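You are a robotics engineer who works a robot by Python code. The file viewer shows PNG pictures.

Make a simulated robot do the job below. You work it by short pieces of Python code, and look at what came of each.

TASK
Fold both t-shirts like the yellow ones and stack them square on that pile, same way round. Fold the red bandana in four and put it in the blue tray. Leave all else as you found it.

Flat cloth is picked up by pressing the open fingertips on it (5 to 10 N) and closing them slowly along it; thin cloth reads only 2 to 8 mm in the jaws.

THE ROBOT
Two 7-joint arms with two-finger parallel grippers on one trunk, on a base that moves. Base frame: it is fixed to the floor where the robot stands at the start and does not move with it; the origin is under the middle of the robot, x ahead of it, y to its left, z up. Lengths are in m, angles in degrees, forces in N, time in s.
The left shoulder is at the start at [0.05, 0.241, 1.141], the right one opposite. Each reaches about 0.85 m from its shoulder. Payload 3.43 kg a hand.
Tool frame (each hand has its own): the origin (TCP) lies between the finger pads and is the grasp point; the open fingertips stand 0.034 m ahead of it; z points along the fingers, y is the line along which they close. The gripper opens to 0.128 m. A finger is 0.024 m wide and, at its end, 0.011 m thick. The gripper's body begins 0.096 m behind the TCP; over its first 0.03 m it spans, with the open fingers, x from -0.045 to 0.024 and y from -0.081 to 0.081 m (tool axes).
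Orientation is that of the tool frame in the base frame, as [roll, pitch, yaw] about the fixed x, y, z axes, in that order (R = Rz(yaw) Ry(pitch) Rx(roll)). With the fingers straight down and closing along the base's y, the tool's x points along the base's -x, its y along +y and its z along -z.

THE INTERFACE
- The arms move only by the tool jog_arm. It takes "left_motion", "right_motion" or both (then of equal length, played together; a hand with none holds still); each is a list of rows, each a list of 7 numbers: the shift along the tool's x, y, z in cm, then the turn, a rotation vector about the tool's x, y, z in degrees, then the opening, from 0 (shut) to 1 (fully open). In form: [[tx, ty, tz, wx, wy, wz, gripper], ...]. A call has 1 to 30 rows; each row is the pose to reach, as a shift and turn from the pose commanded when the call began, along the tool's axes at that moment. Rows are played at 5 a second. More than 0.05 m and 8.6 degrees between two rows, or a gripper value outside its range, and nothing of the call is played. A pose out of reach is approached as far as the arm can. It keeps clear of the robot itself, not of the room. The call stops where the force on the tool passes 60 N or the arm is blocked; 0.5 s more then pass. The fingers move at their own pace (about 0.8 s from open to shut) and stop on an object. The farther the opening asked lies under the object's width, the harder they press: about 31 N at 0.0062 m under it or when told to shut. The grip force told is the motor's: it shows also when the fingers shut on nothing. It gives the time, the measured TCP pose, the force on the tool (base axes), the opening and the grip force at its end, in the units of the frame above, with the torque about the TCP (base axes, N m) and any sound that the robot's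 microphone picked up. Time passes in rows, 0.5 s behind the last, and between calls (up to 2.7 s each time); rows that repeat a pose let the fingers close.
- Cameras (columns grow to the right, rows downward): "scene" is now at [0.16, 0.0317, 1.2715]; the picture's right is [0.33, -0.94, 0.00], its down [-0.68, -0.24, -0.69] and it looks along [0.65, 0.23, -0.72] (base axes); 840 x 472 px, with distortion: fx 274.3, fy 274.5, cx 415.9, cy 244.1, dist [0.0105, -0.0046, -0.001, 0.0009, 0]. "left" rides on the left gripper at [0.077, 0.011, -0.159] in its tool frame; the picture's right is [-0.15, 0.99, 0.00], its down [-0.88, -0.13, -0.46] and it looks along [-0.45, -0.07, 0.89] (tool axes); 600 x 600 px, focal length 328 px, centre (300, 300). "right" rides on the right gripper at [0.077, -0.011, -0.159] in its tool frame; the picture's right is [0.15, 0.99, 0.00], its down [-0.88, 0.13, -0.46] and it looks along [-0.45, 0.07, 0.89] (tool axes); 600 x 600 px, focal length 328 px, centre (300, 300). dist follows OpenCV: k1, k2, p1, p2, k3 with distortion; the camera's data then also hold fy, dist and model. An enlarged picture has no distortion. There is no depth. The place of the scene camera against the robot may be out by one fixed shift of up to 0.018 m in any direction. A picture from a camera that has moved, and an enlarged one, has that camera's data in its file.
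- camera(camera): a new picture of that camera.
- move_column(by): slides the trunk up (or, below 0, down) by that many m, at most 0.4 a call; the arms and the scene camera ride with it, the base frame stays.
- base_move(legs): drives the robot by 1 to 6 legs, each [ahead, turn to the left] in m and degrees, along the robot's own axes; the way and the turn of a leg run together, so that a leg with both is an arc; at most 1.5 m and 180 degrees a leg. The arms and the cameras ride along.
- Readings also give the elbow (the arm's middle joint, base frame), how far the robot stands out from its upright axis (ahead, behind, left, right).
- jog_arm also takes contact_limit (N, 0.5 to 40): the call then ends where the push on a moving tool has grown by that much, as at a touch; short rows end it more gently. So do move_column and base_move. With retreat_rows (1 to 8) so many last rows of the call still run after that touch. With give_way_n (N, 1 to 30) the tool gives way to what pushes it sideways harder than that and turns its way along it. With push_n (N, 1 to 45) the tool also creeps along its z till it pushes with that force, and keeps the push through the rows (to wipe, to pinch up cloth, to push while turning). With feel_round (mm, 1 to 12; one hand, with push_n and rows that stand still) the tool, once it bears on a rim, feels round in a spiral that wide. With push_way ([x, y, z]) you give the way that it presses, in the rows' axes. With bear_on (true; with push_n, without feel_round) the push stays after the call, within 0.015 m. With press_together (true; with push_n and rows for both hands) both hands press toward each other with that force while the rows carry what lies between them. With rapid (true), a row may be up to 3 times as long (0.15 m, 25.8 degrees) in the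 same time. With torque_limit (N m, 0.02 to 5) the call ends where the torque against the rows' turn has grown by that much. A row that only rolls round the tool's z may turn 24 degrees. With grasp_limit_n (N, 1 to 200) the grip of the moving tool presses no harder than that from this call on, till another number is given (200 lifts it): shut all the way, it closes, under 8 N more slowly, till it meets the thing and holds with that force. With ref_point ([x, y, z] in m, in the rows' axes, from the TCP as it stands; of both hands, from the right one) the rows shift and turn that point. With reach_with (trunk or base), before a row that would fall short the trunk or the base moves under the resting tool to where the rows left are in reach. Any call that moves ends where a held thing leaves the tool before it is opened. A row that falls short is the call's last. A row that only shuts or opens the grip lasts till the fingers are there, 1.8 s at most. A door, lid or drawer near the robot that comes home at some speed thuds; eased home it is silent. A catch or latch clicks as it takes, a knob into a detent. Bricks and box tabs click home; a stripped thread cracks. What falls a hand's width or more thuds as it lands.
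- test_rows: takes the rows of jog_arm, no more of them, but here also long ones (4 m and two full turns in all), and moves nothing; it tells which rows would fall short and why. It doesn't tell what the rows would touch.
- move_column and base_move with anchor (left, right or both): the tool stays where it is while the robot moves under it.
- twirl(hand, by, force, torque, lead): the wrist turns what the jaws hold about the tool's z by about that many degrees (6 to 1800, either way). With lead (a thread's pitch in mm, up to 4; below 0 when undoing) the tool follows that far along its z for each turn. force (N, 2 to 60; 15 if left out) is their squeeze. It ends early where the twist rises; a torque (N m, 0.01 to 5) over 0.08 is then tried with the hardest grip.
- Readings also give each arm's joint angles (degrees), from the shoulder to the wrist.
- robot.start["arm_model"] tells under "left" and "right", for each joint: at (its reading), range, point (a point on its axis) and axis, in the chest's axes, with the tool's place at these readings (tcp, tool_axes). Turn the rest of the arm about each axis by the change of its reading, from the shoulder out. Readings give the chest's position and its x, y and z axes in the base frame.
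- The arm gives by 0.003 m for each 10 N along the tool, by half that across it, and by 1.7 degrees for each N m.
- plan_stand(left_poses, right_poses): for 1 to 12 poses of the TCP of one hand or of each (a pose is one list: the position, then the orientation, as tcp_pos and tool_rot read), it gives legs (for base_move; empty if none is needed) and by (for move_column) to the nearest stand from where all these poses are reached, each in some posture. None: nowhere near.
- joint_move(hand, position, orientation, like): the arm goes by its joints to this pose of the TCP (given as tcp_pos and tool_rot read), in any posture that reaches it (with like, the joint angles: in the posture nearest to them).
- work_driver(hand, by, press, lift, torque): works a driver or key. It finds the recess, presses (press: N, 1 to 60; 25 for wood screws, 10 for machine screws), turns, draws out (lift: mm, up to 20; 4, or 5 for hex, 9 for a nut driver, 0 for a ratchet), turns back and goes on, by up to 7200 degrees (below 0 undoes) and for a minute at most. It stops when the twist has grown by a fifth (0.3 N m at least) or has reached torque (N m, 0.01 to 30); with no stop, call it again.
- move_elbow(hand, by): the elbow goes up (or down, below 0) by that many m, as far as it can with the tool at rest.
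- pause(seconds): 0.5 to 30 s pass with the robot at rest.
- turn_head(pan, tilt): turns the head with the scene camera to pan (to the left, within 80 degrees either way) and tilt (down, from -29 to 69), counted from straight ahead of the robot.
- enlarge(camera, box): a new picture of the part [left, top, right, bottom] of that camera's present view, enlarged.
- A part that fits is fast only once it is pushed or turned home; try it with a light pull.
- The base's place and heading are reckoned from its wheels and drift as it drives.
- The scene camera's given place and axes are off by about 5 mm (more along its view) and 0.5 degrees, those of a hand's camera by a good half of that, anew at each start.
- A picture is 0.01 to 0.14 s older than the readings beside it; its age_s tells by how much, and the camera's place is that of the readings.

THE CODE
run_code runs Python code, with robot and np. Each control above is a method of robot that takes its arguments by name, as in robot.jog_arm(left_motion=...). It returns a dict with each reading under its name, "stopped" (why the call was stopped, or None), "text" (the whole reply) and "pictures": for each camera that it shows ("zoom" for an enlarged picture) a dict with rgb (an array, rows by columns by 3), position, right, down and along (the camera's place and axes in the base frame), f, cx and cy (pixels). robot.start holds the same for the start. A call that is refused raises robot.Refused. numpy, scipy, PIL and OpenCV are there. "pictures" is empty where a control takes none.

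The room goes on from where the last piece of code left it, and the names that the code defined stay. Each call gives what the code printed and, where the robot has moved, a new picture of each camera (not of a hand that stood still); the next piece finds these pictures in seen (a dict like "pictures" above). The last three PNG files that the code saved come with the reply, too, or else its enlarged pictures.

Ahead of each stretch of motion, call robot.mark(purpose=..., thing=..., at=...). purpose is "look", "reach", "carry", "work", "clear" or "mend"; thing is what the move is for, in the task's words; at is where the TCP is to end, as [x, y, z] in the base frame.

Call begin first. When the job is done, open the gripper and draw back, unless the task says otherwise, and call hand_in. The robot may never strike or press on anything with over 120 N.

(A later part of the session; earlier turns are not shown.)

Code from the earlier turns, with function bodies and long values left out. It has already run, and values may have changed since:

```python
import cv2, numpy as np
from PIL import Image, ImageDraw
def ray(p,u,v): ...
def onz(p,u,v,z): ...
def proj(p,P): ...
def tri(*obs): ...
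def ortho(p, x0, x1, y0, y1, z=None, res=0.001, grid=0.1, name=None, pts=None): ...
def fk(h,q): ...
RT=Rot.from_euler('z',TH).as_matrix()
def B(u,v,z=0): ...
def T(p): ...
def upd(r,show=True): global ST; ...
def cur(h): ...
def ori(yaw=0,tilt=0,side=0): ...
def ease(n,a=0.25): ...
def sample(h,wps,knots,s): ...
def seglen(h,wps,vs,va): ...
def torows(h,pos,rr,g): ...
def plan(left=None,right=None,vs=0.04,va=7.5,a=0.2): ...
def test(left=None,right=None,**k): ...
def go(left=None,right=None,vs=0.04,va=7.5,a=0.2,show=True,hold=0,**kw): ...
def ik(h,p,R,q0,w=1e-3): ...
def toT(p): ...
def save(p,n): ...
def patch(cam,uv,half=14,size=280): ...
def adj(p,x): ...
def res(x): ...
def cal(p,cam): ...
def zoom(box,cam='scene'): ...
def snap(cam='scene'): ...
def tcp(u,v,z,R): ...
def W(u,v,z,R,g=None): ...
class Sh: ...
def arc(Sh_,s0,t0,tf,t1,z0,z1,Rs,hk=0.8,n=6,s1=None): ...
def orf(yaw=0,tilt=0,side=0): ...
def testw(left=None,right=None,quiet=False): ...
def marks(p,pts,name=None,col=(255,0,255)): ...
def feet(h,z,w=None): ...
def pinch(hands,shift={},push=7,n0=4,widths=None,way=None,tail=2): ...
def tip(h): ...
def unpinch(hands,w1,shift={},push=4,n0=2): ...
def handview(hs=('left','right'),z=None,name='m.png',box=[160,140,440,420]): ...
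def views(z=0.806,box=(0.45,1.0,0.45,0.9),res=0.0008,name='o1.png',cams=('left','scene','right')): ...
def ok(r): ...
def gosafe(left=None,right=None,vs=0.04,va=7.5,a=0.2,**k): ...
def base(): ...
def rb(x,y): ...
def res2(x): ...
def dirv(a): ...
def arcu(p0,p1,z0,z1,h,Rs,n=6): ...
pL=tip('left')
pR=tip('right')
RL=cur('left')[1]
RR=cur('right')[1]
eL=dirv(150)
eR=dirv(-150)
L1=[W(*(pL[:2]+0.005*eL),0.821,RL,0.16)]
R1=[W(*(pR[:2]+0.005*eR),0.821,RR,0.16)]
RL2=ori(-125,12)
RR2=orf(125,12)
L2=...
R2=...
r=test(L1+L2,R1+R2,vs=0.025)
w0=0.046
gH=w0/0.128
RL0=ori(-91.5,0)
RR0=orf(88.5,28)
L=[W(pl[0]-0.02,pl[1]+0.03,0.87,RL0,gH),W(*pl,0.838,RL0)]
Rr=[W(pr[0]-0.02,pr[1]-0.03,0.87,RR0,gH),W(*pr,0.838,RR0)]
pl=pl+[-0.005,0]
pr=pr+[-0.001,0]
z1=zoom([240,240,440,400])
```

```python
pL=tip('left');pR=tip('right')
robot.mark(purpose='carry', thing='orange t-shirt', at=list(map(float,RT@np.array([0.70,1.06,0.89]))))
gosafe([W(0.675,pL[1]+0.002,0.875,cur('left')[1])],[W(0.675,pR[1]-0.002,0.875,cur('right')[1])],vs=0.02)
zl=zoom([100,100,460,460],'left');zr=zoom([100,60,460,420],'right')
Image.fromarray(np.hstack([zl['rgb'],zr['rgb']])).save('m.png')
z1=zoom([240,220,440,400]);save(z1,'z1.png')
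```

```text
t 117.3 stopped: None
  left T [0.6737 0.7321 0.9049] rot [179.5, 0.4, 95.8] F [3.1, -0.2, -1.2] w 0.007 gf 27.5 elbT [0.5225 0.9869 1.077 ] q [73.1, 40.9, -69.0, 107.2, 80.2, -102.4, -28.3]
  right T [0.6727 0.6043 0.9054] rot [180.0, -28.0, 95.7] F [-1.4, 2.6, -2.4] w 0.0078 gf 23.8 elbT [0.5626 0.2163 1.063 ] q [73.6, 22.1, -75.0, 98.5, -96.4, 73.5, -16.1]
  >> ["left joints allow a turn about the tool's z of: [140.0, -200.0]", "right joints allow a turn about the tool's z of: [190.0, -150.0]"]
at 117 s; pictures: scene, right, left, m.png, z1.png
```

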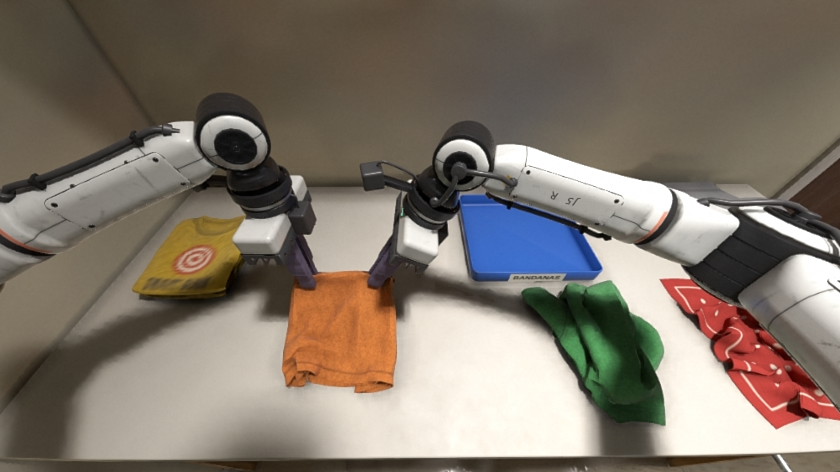

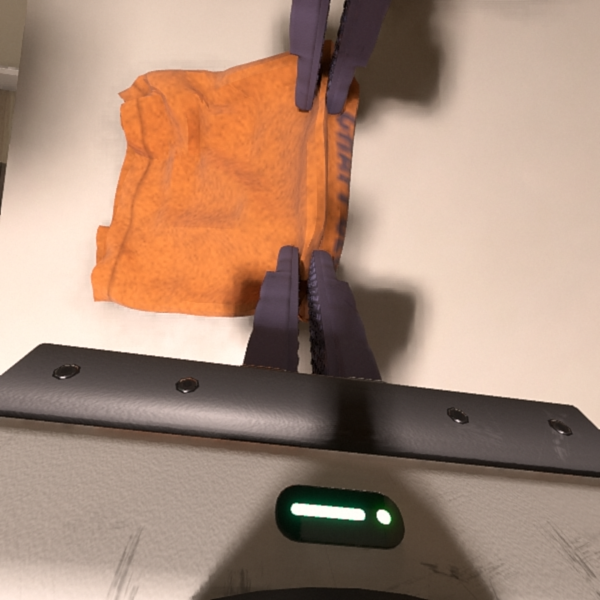

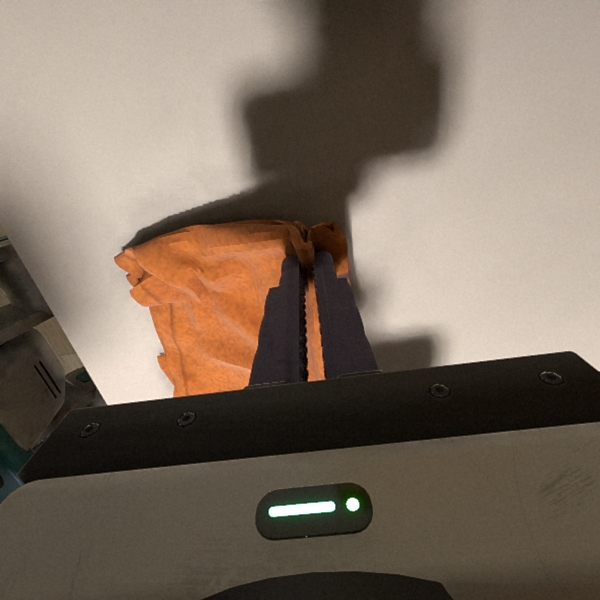

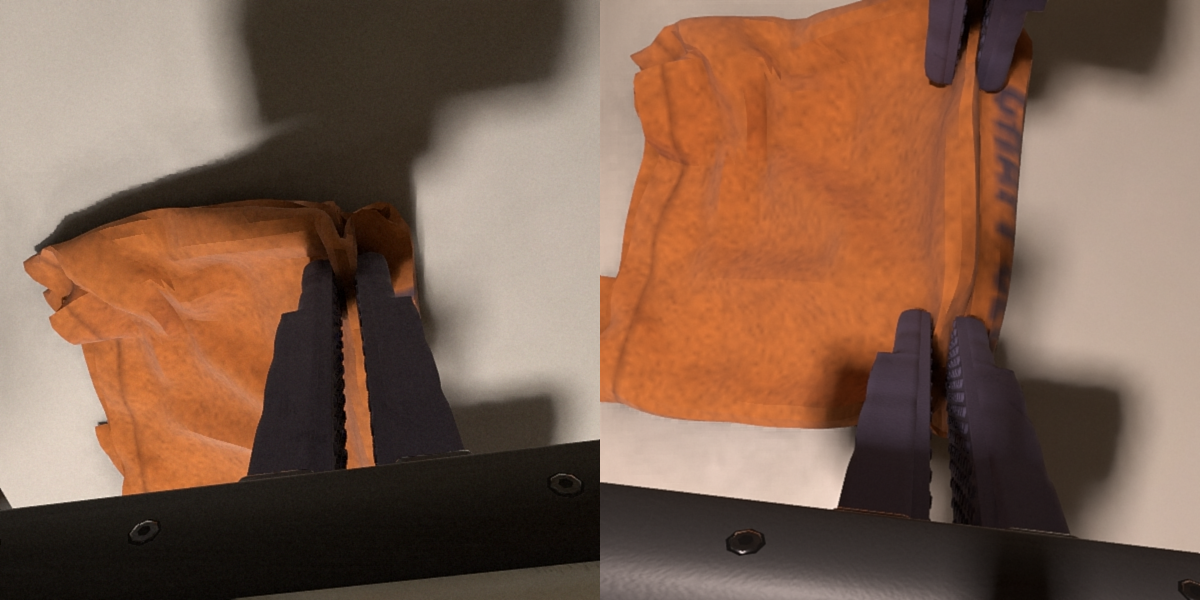

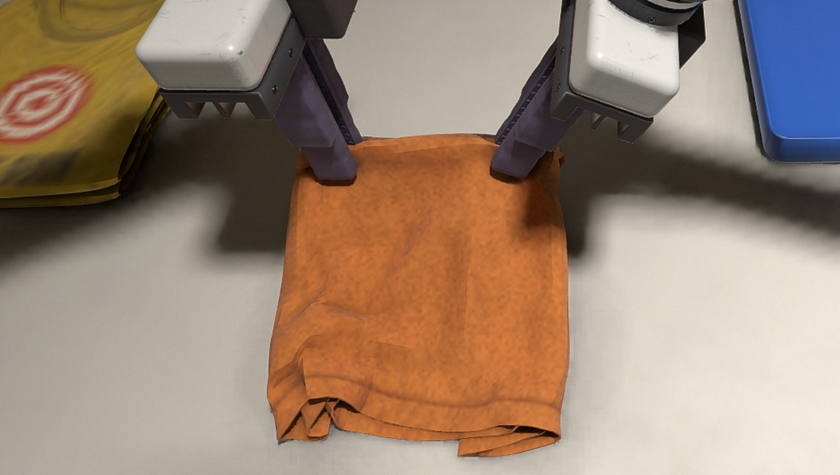

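```python
vL,vR=0.733,0.619
L=[W(0.66,vL,0.95,ori(-91,0,8)),W(0.70,vL-0.02,1.02,ori(-95,0,20)),W(0.76,vL-0.05,1.045,ori(-102,0,30))]
Rr=[W(0.66,vR,0.95,orf(89,28,-8)),W(0.69,vR-0.02,1.02,orf(85,28,-20)),W(0.7363,vR-0.0475,1.045,orf(78,28,-30))]
gosafe(L,Rr,vs=0.03)
z1=zoom([200,60,560,330]);save(z1,'z1.png')
```

```text
t 120.0 stopped: None
  left T [0.744 0.687 1.074] rot [150.3, -0.2, 85.5] F [3.2, -0.6, 0.2] w 0.0068 gf 26.0 elbT [0.5363 0.9771 1.176 ] q [96.0, 38.7, -71.3, 110.0, 76.4, -94.3, -32.8]
  right T [0.7189 0.5592 1.0757] rot [147.1, -24.0, 100.2] F [1.9, 1.0, -1.7] w 0.0068 gf 21.8 elbT [0.5622 0.1902 1.16  ] q [92.1, 27.4, -70.3, 113.2, -110.7, 82.4, -1.3]
  >> ["left joints allow a turn about the tool's z of: [140.0, -210.0]", "right joints allow a turn about the tool's z of: [190.0, -170.0]"]
at 120 s; pictures: scene, right, left, z1.png
```

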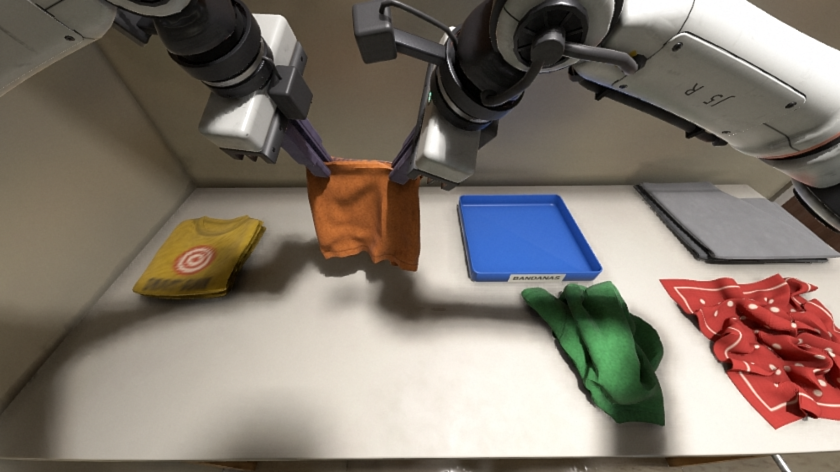

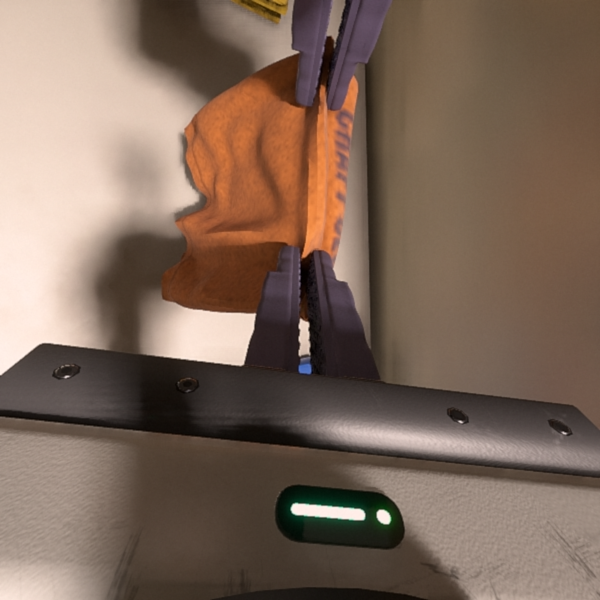

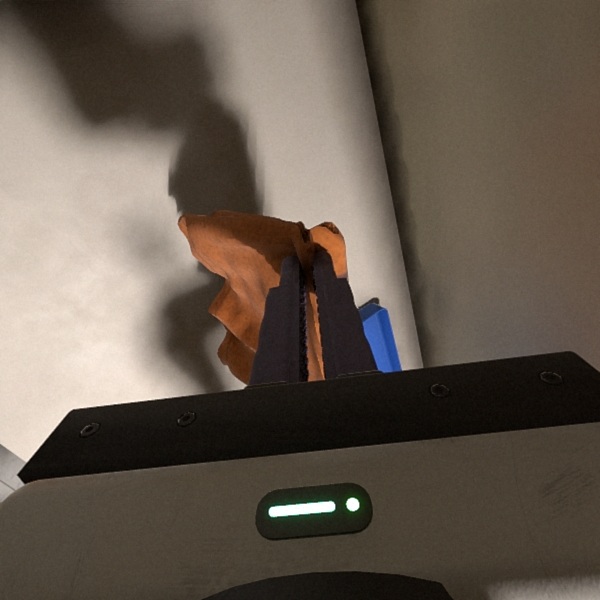

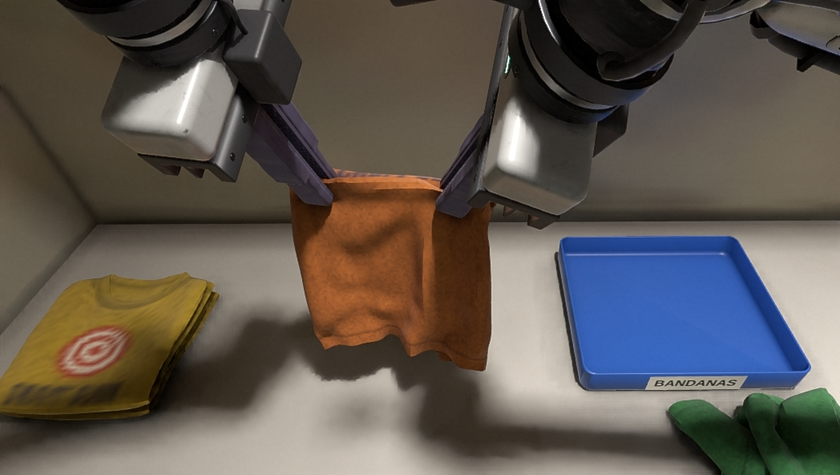

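```python
upd(robot.base_move(legs=[[0,25]]));print(base(),tip('left'),tip('right'))
sc=snap();z1=zoom([250,130,500,300]);save(z1,'z1.png')
views(z=0.833,box=(0.55,1.0,0.8,1.2),res=0.0007)
```

```text
t 122.7 stopped: None
  left T [0.6412 0.8933 1.0733] rot [150.3, -0.3, 110.5] F [3.6, 0.9, 0.4] w 0.0067 gf 26.3 elbT [0.3292 1.0675 1.175 ] q [95.9, 38.7, -71.3, 110.0, 76.2, -94.3, -33.0]
  right T [0.6723 0.7669 1.0759] rot [147.0, -24.0, 125.3] F [-1.2, 2.2, -1.4] w 0.0067 gf 21.2 elbT [0.6878 0.3655 1.16  ] q [92.1, 27.3, -70.3, 113.3, -110.8, 82.4, -1.0]
(array([0.2293, 0.5629]), 24.700000000000003) [0.6576 0.8972 1.0437] [0.6832 0.7858 1.045 ]
at 123 s; pictures: scene, right, left, z1.png, o1.png
```

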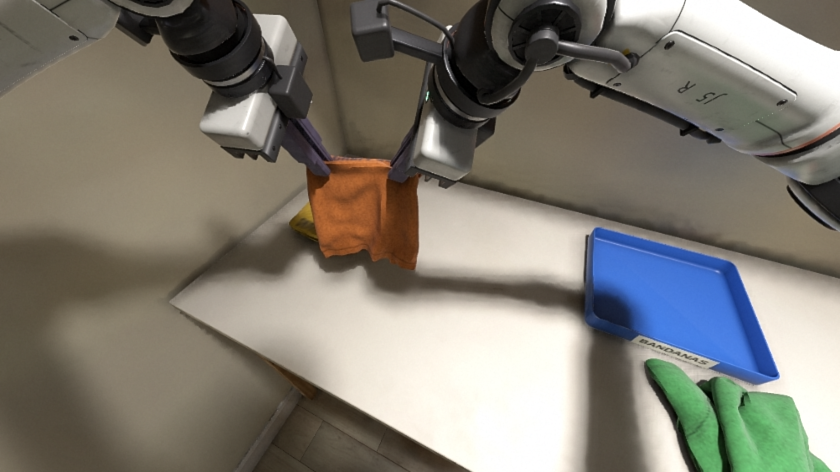

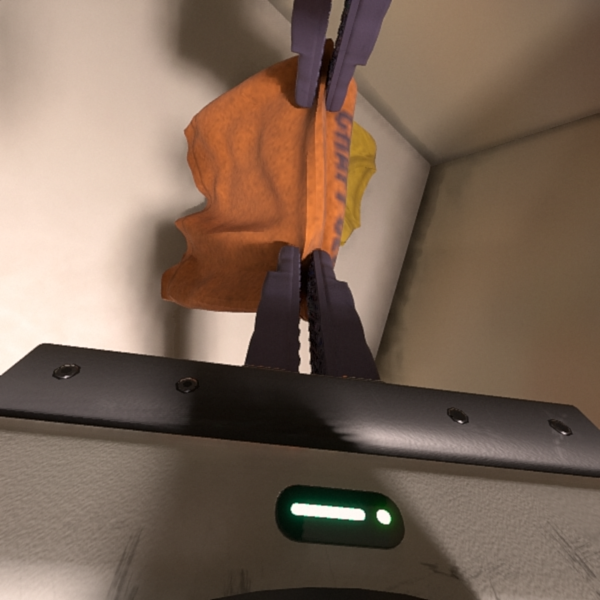

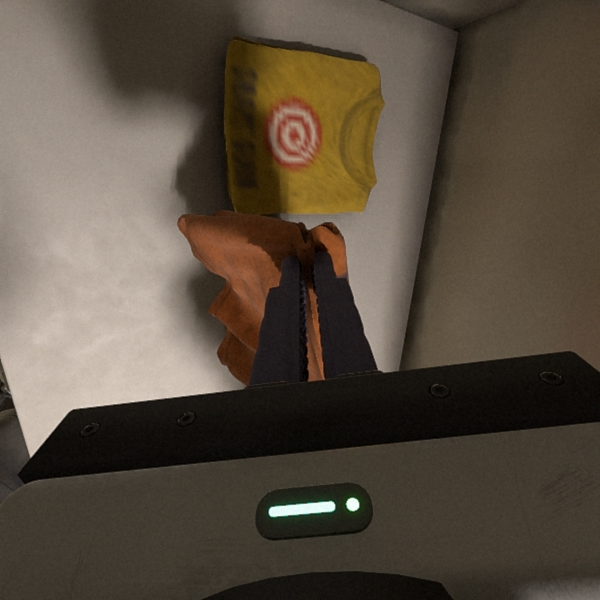

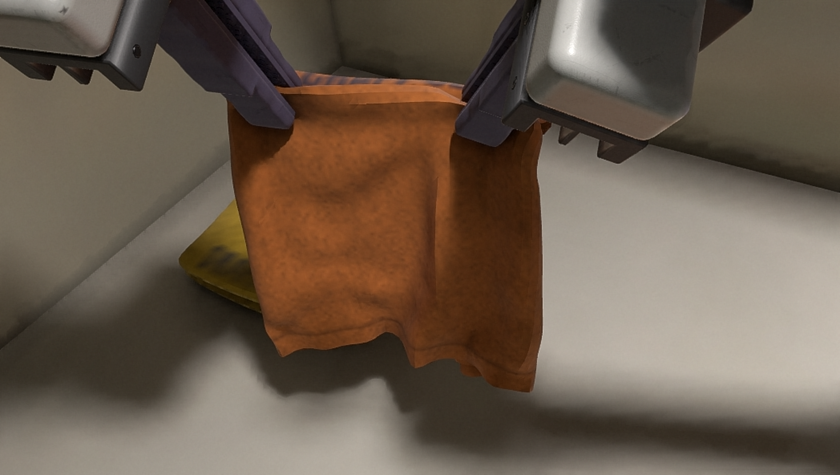

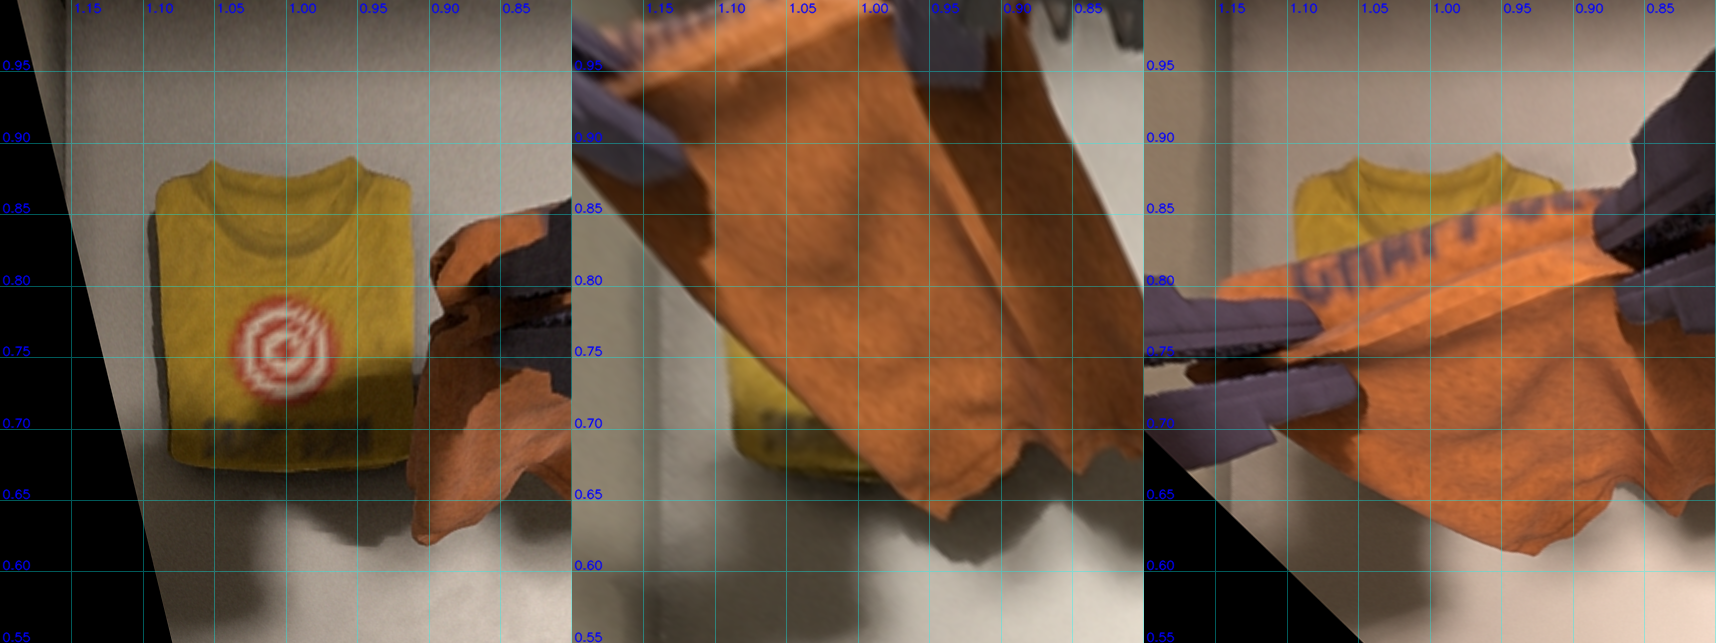

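```python
sl_=snap('left');sr_=snap('right')
print(tri((z1,283,356),(sl_,183,217),(sr_,188,128)))
print(tri((z1,532,391),(sr_,163,298)))
print(tri((z1,416,367),(sr_,176,222)))
VC=1.001;hw=0.057
def both(u,z,page,yaw=0.5,vc=None):
    vc=VC if vc is None else vc
    d=dirv(yaw+90)*hw
    return W(u+d[0],vc+d[1],z,ori(-90+yaw,-2,page)),W(u-d[0],vc-d[1],z,orf(90+yaw,30,-page))
P1=[both(0.80,1.06,38,8,0.95),both(0.915,1.05,48),both(0.92,1.02,48)]
P2=[both(0.88,1.0,48),both(0.82,0.95,48),both(0.76,0.89,50),both(0.728,0.86,52)]
testw([p[0] for p in P1+P2],[p[1] for p in P1+P2]);
```

```text
(array([0.6125, 0.9122, 0.8708]), [0.0009304769206505005, 0.0021219962894213178, 0.0020161344928963194])
(array([0.6474, 0.7414, 0.881 ]), [0.0006575603981423562, 0.0006575603981425204])
(array([0.6311, 0.8156, 0.8861]), [0.00031260150243734783, 0.0003126015024373525])
every row is in reach
at 123 s; pictures: scene
```

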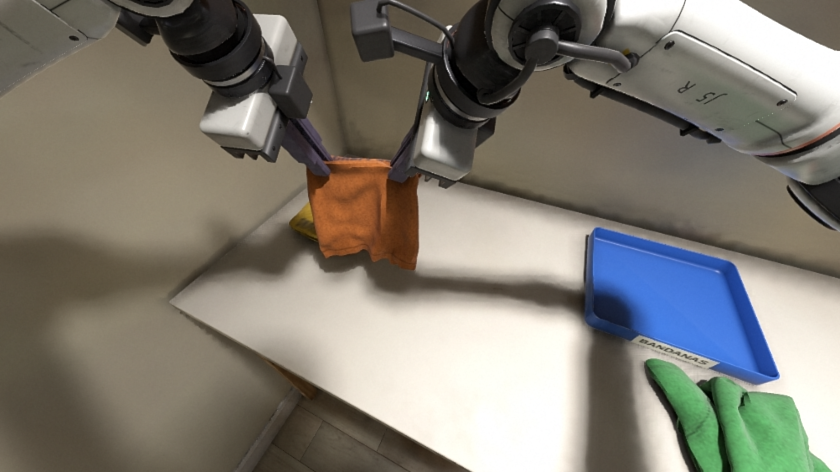

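```python
P1=[both(0.80,1.055,38,6,0.95),both(0.925,1.035,48)]
gosafe([p[0] for p in P1],[p[1] for p in P1],vs=0.032)
z1=zoom([200,40,440,240]);save(z1,'z1.png')
sl_=snap('left');sr_=snap('right')
```

```text
t 126.8 stopped: None
  left T [0.9003 1.0558 1.0579] rot [132.2, -1.4, 99.4] F [2.7, 0.8, -0.4] w 0.0067 gf 25.8 elbT [0.4438 0.9548 1.166 ] q [92.3, 8.8, -64.3, 21.2, 76.2, -54.4, -105.1]
  right T [0.9038 0.9269 1.0586] rot [128.1, -19.3, 121.0] F [0.6, 1.7, -1.4] w 0.0065 gf 20.6 elbT [0.6352 0.5346 1.158 ] q [91.9, -5.5, -80.2, 40.6, -129.3, 52.9, -24.1]
  >> ["left joints allow a turn about the tool's z of: [70.0, -280.0]", "right joints allow a turn about the tool's z of: [210.0, -150.0]"]
at 127 s; pictures: scene, right, left, z1.png
```

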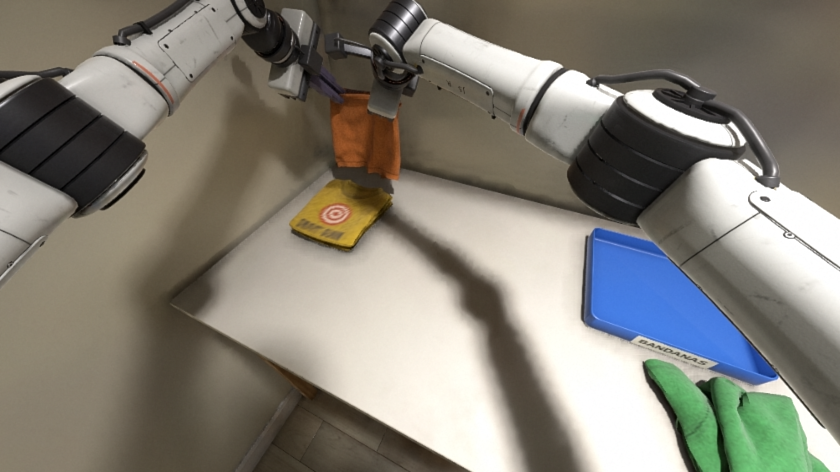

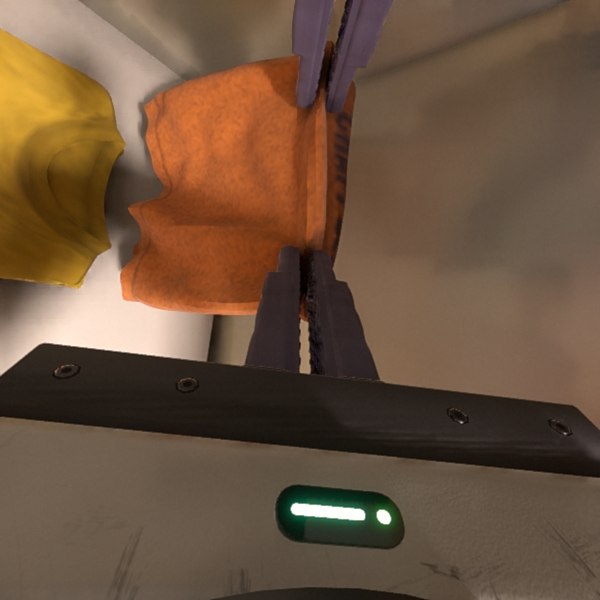

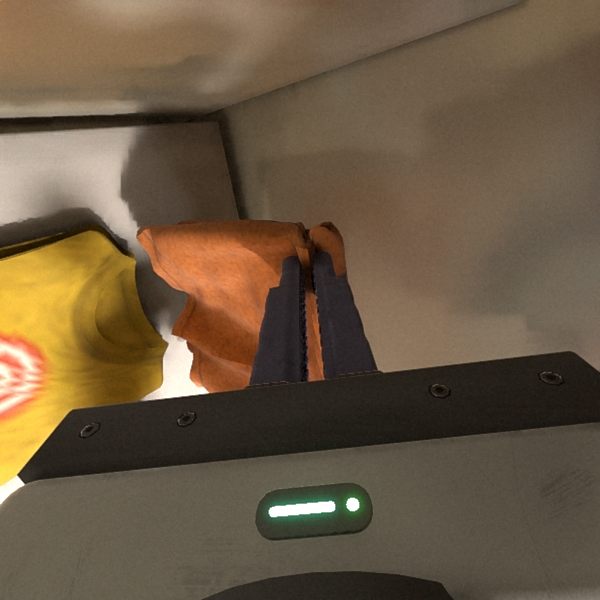

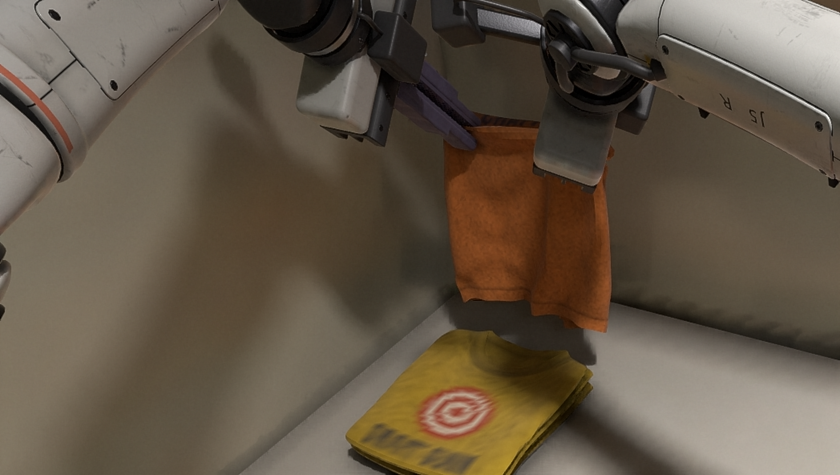

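```python
print(tri((z1,464,302),(sl_,138,233),(sr_,144,105)))
print(tri((z1,607,333),(sr_,123,300)))
print(tri((z1,534,316),(sr_,128,208),(sl_,172,334)))
print('collar tips',tri((sl_,135,258),(sr_,124,150),(z1,492,331)),tri((sl_,167,344),(sr_,111,248),(z1,568,351)))
print(tip('left'),tip('right'))
```

```text
(array([0.8924, 1.0827, 0.8627]), [0.0008243172974609865, 0.0017331119898021385, 0.002384098958172951])
(array([0.9004, 0.9049, 0.8655]), [0.0024928997603089337, 0.0024928997603086925])
(array([0.8877, 0.9847, 0.8739]), [0.0002923861986721257, 0.0012629901484300665, 0.0011230916767940352])
collar tips (array([0.8955, 1.0532, 0.8275]), [0.002078952744014297, 0.0034397583010985287, 0.002378013493817155]) (array([0.8965, 0.9535, 0.8297]), [0.0012309355211716864, 0.0009317108635268398, 0.0021125568952797126])
[0.9254 1.0573 1.0348] [0.9256 0.944  1.0348]
at 127 s; pictures: none, as the robot has not moved
```

```python
VC=1.003
P2=[both(0.928,1.0,48),both(0.89,0.995,48),both(0.85,0.98,48),both(0.81,0.95,49),both(0.775,0.912,50),both(0.748,0.878,51),both(0.731,0.862,52)]
gosafe([p[0] for p in P2],[p[1] for p in P2],vs=0.022)
z1=zoom([250,130,450,290]);save(z1,'z1.png')
views(z=0.845,box=(0.6,1.0,0.85,1.17),res=0.0006)
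```

```text
t 130.6 stopped: None
  left T [0.7043 1.0581 0.883 ] rot [127.8, -1.0, 99.6] F [3.5, 3.2, 0.3] w 0.0067 gf 25.7 elbT [0.2218 1.0945 1.057 ] q [60.6, 56.6, -71.1, 95.7, 52.9, -36.1, -64.6]
  right T [0.7079 0.9298 0.8839] rot [123.9, -18.3, 122.7] F [0.0, 2.2, 0.0] w 0.0065 gf 20.7 elbT [0.6313 0.5362 1.103 ] q [83.7, -6.2, -107.9, 78.6, -155.1, 67.1, 29.3]
  >> ["left joints allow a turn about the tool's z of: [190.0, -310.0]", "right joints allow a turn about the tool's z of: [150.0, -90.0]"]
at 131 s; pictures: scene, right, left, z1.png, o1.png
```

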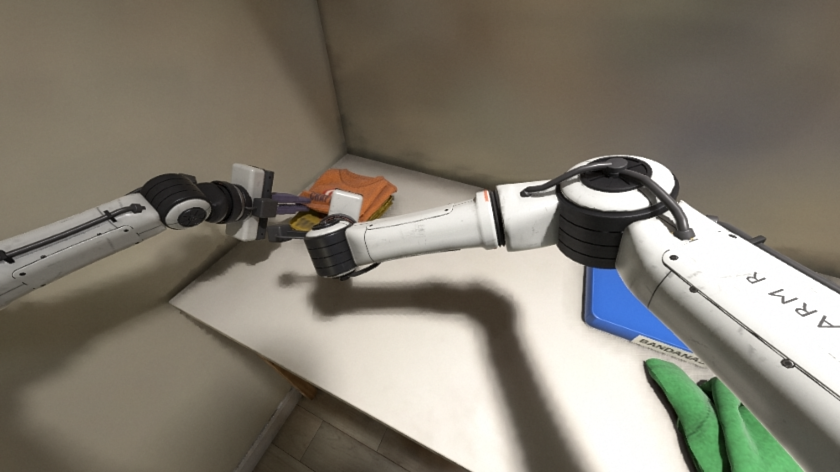

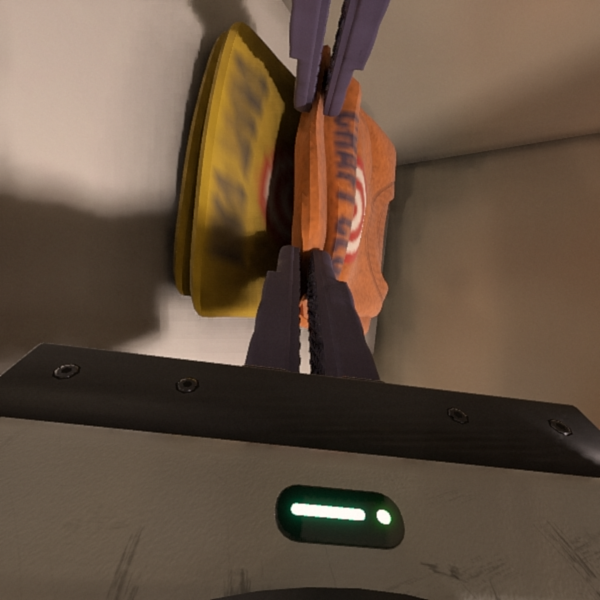

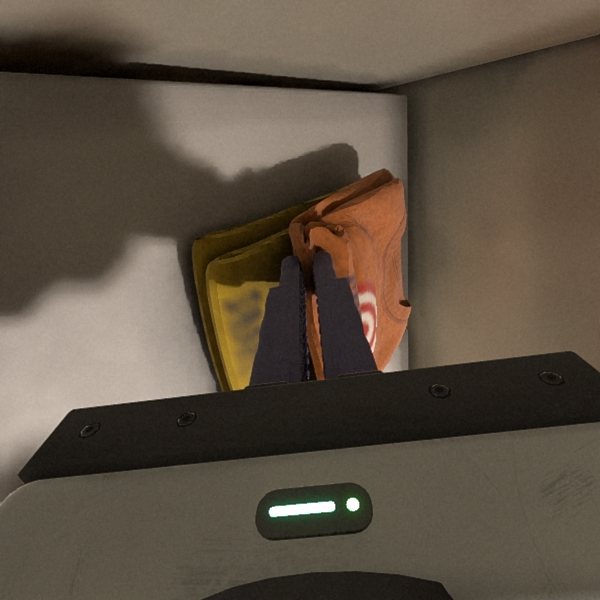

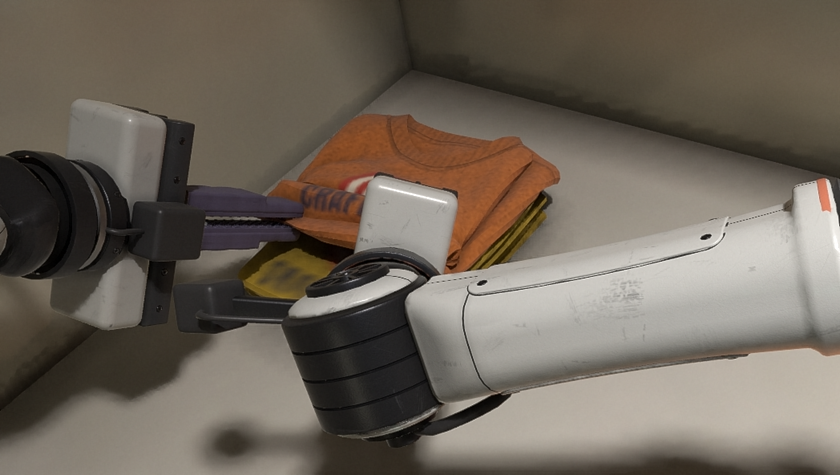

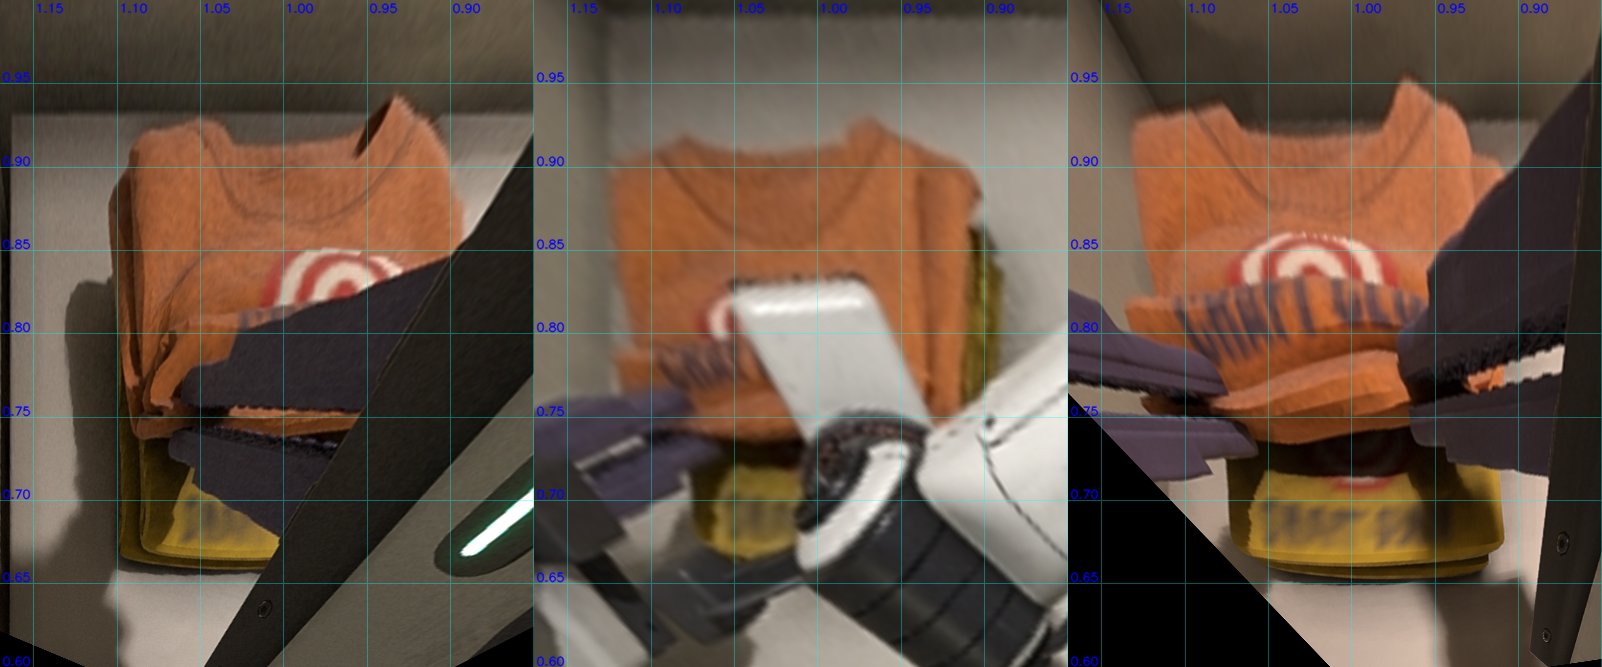

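```python
sl_=snap('left');sr_=snap('right')
print('right tip',tri((z1,518,137),(sl_,411,306),(sr_,388,286)))
print('left tip',tri((z1,410,115),(sr_,397,165)))
print('hem corner R',tri((z1,559,176),(sr_,370,327)))
print('shoulder L',tri((z1,360,116),(sl_,402,179)))
za_=zoom([240,140,440,340],'left');zb_=zoom([220,60,480,320],'right')
Image.fromarray(np.hstack([za_['rgb'],zb_['rgb']])).save('m.png')
```

```text
right tip (array([0.9066, 0.9568, 0.8603]), [0.004666181115358283, 0.002935400360916748, 0.006679662491780609])
left tip (array([0.9287, 1.0998, 0.8412]), [0.014166288681720391, 0.014166288681720447])
hem corner R (array([0.902 , 0.9129, 0.8419]), [0.006981077475853021, 0.006981077475853216])
shoulder L (array([0.8724, 1.0952, 0.8646]), [0.0001629175730601684, 0.00016291757306003023])
at 131 s; pictures: m.png
```

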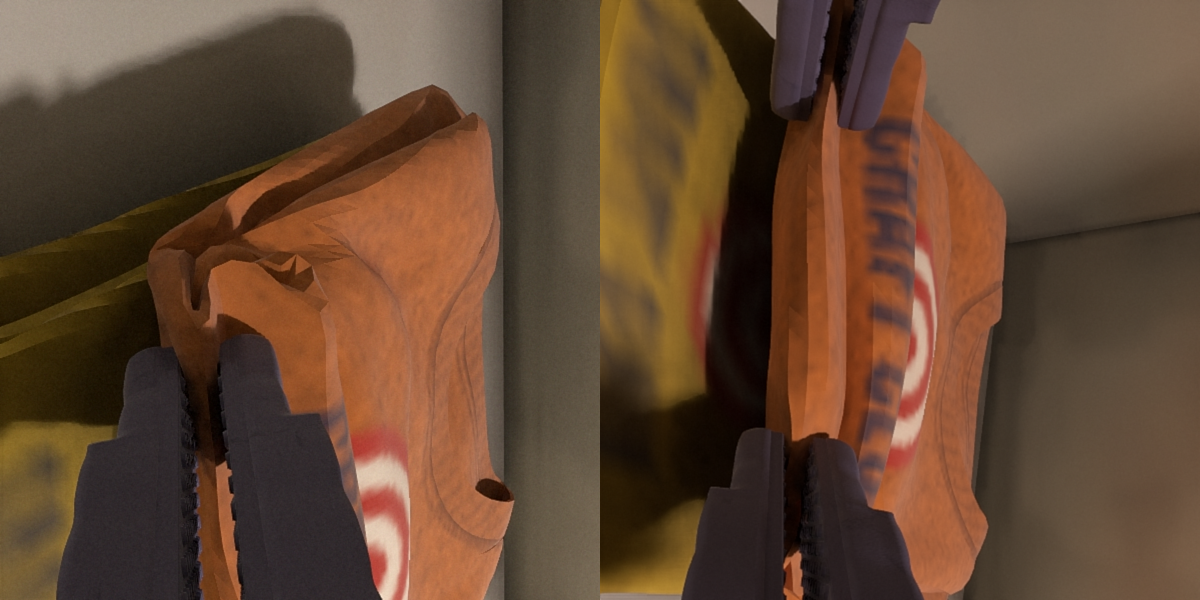

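```python
def withg(w,g): return (w[0],w[1],g)
A=both(0.724,0.862,45)
P3=[both(0.705,0.859,28),both(0.68,0.855,18),both(0.645,0.851,15)]
L2=[withg(p[0],0.19) for p in P3]+[W(0.625,1.04,0.90,ori(-85,0,15),0.25),W(0.58,0.93,0.96,ori(-50,10,10),0.3)]
R2=[withg(p[1],0.19) for p in P3]+[W(0.63,0.92,0.90,orf(90,28,-12),0.25),W(0.68,0.60,0.96,orf(70,15,0),0.3)]
r=test([withg(A[0],0.19)]+L2,[withg(A[1],0.19)]+R2,vs=0.025)
if ok(r):
    robot.mark(purpose='clear', thing='orange t-shirt', at=list(map(float,RT@L2[-1][0])))
    go([withg(A[0],0.19)],[withg(A[1],0.19)],vs=0.01,va=4,hold=1,show=False)
    go(L2[:4],R2[:4],vs=0.02,va=5,show=False)
    go(L2[4:],R2[4:])
    z1=zoom([270,150,430,280]);save(z1,'z1.png')
    views(z=0.848,box=(0.6,1.0,0.85,1.17),res=0.0006)
```

```text
24 rows: every row is in reach
t 136.5 stopped: None
  left T [0.572  0.9316 0.9964] rot [169.9, 10.2, 135.8] F [1.3, 1.9, -0.6] w 0.0376 gf 0.0 elbT [0.2732 1.0939 1.137 ] q [86.7, 50.5, -70.2, 111.8, 87.3, -94.3, -15.2]
  right T [0.6774 0.592  0.996 ] rot [179.9, -15.2, 77.6] F [0.7, 1.2, -0.6] w 0.0374 gf 0.1 elbT [0.6635 0.2405 1.157 ] q [92.8, 51.1, -76.9, 120.5, -87.0, 88.4, 24.5]
  >> ["left joints allow a turn about the tool's z of: [150.0, -180.0]", "right joints allow a turn about the tool's z of: [140.0, -190.0]"]
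at 136 s; pictures: scene, right, left, z1.png, o1.png
```

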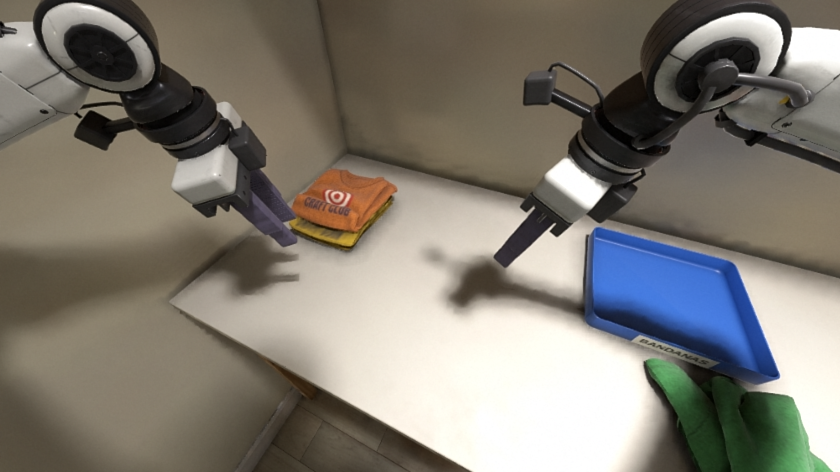

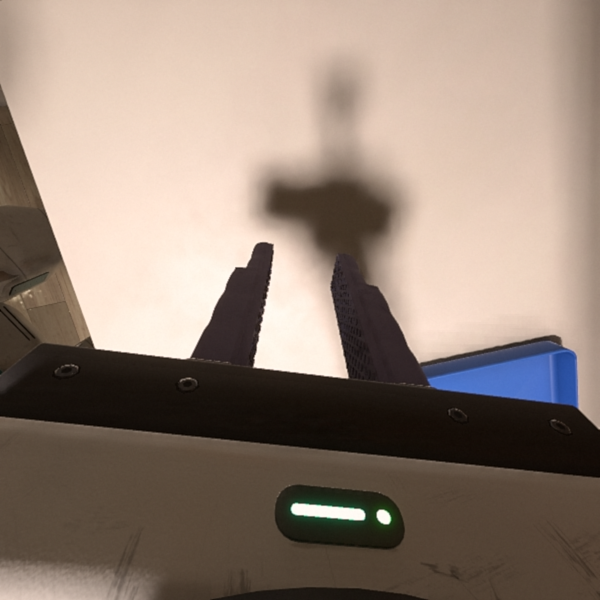

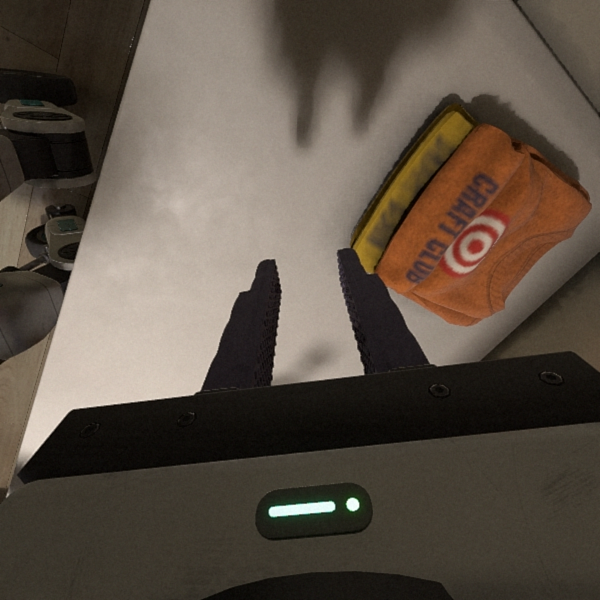

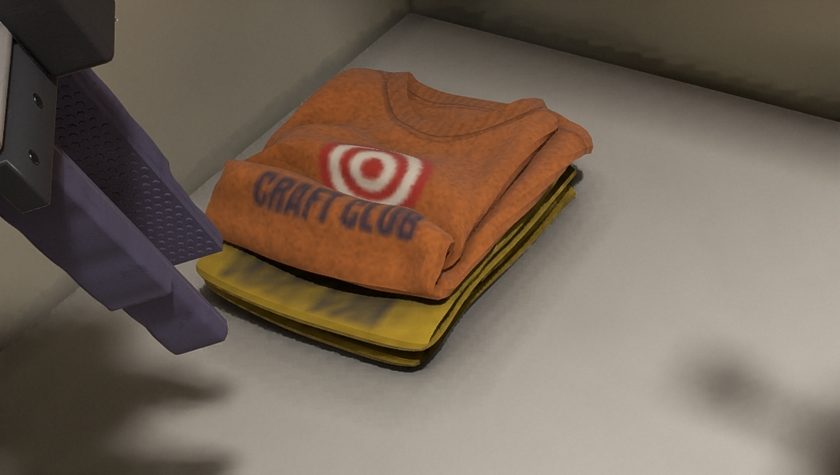

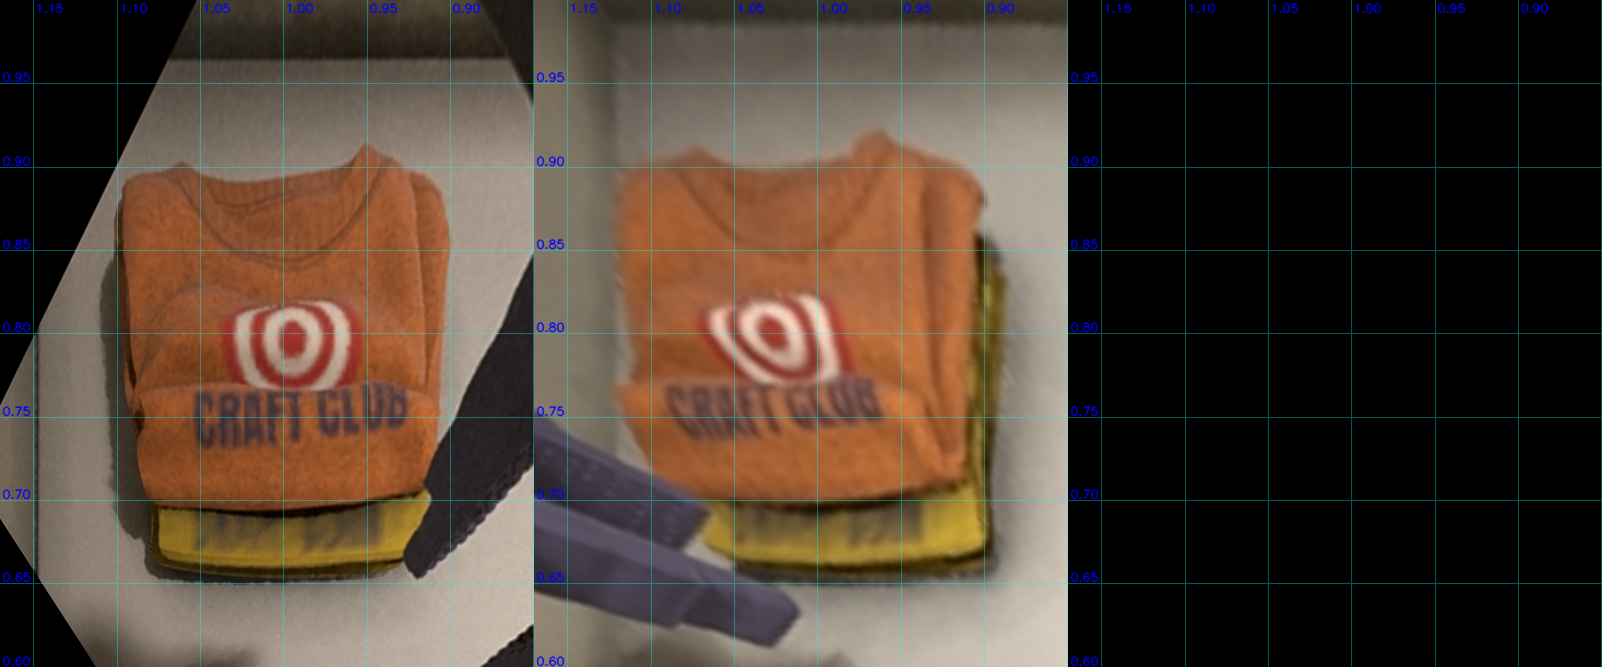

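```python
za_=zoom([360,90,610,340],'left');save(za_,'za.png')
z1=zoom([280,160,410,245]);save(z1,'z1.png')
```

```text
Traceback (most recent call last):
  File "code63", line 1, in <module>
    za_=zoom([360,90,610,340],'left');save(za_,'za.png')
  File "code14", line 2, in zoom
    def zoom(box,cam='scene'): return cal(robot.enlarge(camera=cam,box=[int(x) for x in box])['pictures']['zoom'],cam)
                                          ~~~~~~~~~~~~~^^^^^^^^^^^^^^^^^^^^^^^^^^^^^^^^^^^^^^
Refused: 610 is not a number from 0 to 600
at 136 s; pictures: none, as the robot has not moved
```

```python
za_=zoom([350,90,600,340],'left');save(za_,'za.png')
z1=zoom([280,160,410,245]);save(z1,'z1.png')
```

```text
at 136 s; pictures: za.png, z1.png
```

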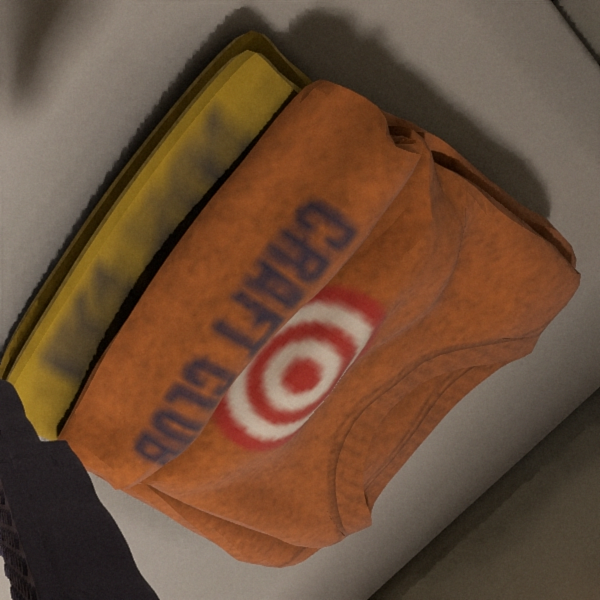

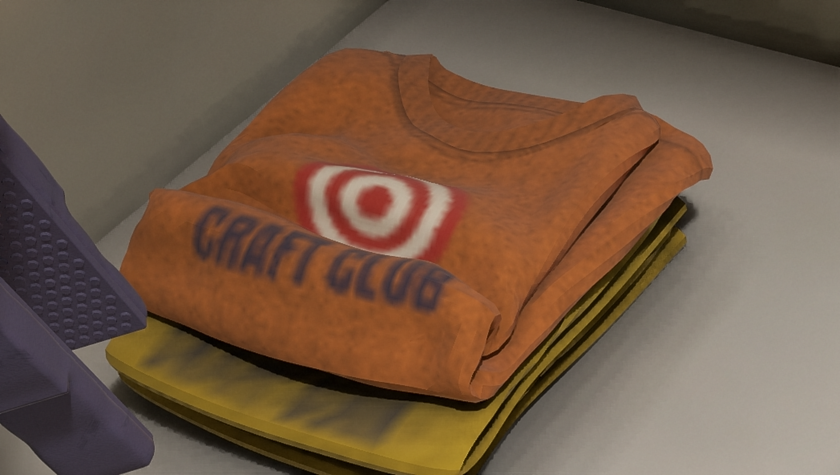

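```python
for n,a_,b_ in [('target',(373,201),(297,374)),('C top',(212,210),(338,238)),('C bot',(197,254),(306,215)),('B top',(447,278),(172,458)),('B bot',(432,310),(142,450)),('near R',(478,400),(62,437)),('tip L',(431,55),(531,352)),('tip R',(636,96),(369,524)),('yellow near L',(108,350),(250,50)),('target top',(385,171),(328,402))]:
    print(n,tri((z1,*a_),(za_,*b_)))
```

```text
target (array([0.7659, 0.995 , 0.8784]), [0.0024390516103378686, 0.0024390516103382017])
C top (array([0.7241, 1.0405, 0.8889]), [0.0022952128280003454, 0.0022952128280005223])
C bot (array([0.7119, 1.0411, 0.8782]), [1.8929331950212233e-05, 1.892933195021428e-05])
B top (array([0.7387, 0.9398, 0.88  ]), [0.0003096077930567882, 0.00030960779305688654])
B bot (array([0.7232, 0.9365, 0.8781]), [0.0005541562822169241, 0.0005541562822169218])
near R (array([0.7129, 0.9159, 0.8446]), [0.0011205097803993925, 0.0011205097803994256])
tip L (array([0.8984, 1.0605, 0.8544]), [0.0019093234886845619, 0.0019093234886846508])
tip R (array([0.9089, 0.9518, 0.8542]), [0.002296875781661255, 0.0022968757816611523])
yellow near L (array([0.679 , 1.0765, 0.8372]), [0.002157352003225102, 0.0021573520032249606])
target top (array([0.776 , 0.9929, 0.8895]), [0.0007221962756892685, 0.0007221962756890332])
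at 136 s; pictures: none, as the robot has not moved
```

```python
Rs=ori(0,22);gS=0.092/0.128
L1=[W(0.72,0.98,0.95,ori(-15,20,3),gS),W(0.84,1.0,0.895,ori(0,32),gS),W(0.835,1.0,0.864,ori(0,32))]
L2=[W(0.80,1.0,0.860,ori(0,28)),W(0.74,1.0,0.856,Rs),W(0.69,1.0,0.851,ori(0,18)),W(0.655,1.0,0.849,ori(0,15)),W(0.62,0.98,0.89,ori(0,15)),W(0.56,0.93,0.95,ori(0,12))]
r=test(L1+L2,vs=0.025)
if ok(r):
    robot.mark(purpose='mend', thing='orange t-shirt', at=list(map(float,RT@L2[3][0])))
    go(L1,vs=0.04,show=False)
    go(L2,vs=0.02)
    z1=zoom([280,160,410,265]);save(z1,'z1.png')
    views(z=0.852,box=(0.6,1.0,0.85,1.17),res=0.0006,cams=('left','scene'))
```

```text
29 rows: every row is in reach
t 143.1 stopped: None
  left T [0.5525 0.9309 0.9864] rot [-179.9, 12.2, -172.8] F [0.0, 0.9, 0.6] w 0.0916 gf 0.1 elbT [0.2664 1.0958 1.13  ] q [84.3, 51.6, -68.8, 115.2, 86.5, -96.9, 37.0]
  right T [0.6776 0.5918 0.9958] rot [179.9, -15.1, 77.6] F [-0.1, -1.2, -1.6] w 0.0374 gf 0.0 elbT [0.6635 0.2405 1.158 ] q [92.7, 51.1, -77.0, 120.4, -87.2, 88.4, 24.5]
  >> ["left joints allow a turn about the tool's z of: [210.0, -130.0]"]
at 143 s; pictures: scene, left, z1.png, o1.png
```

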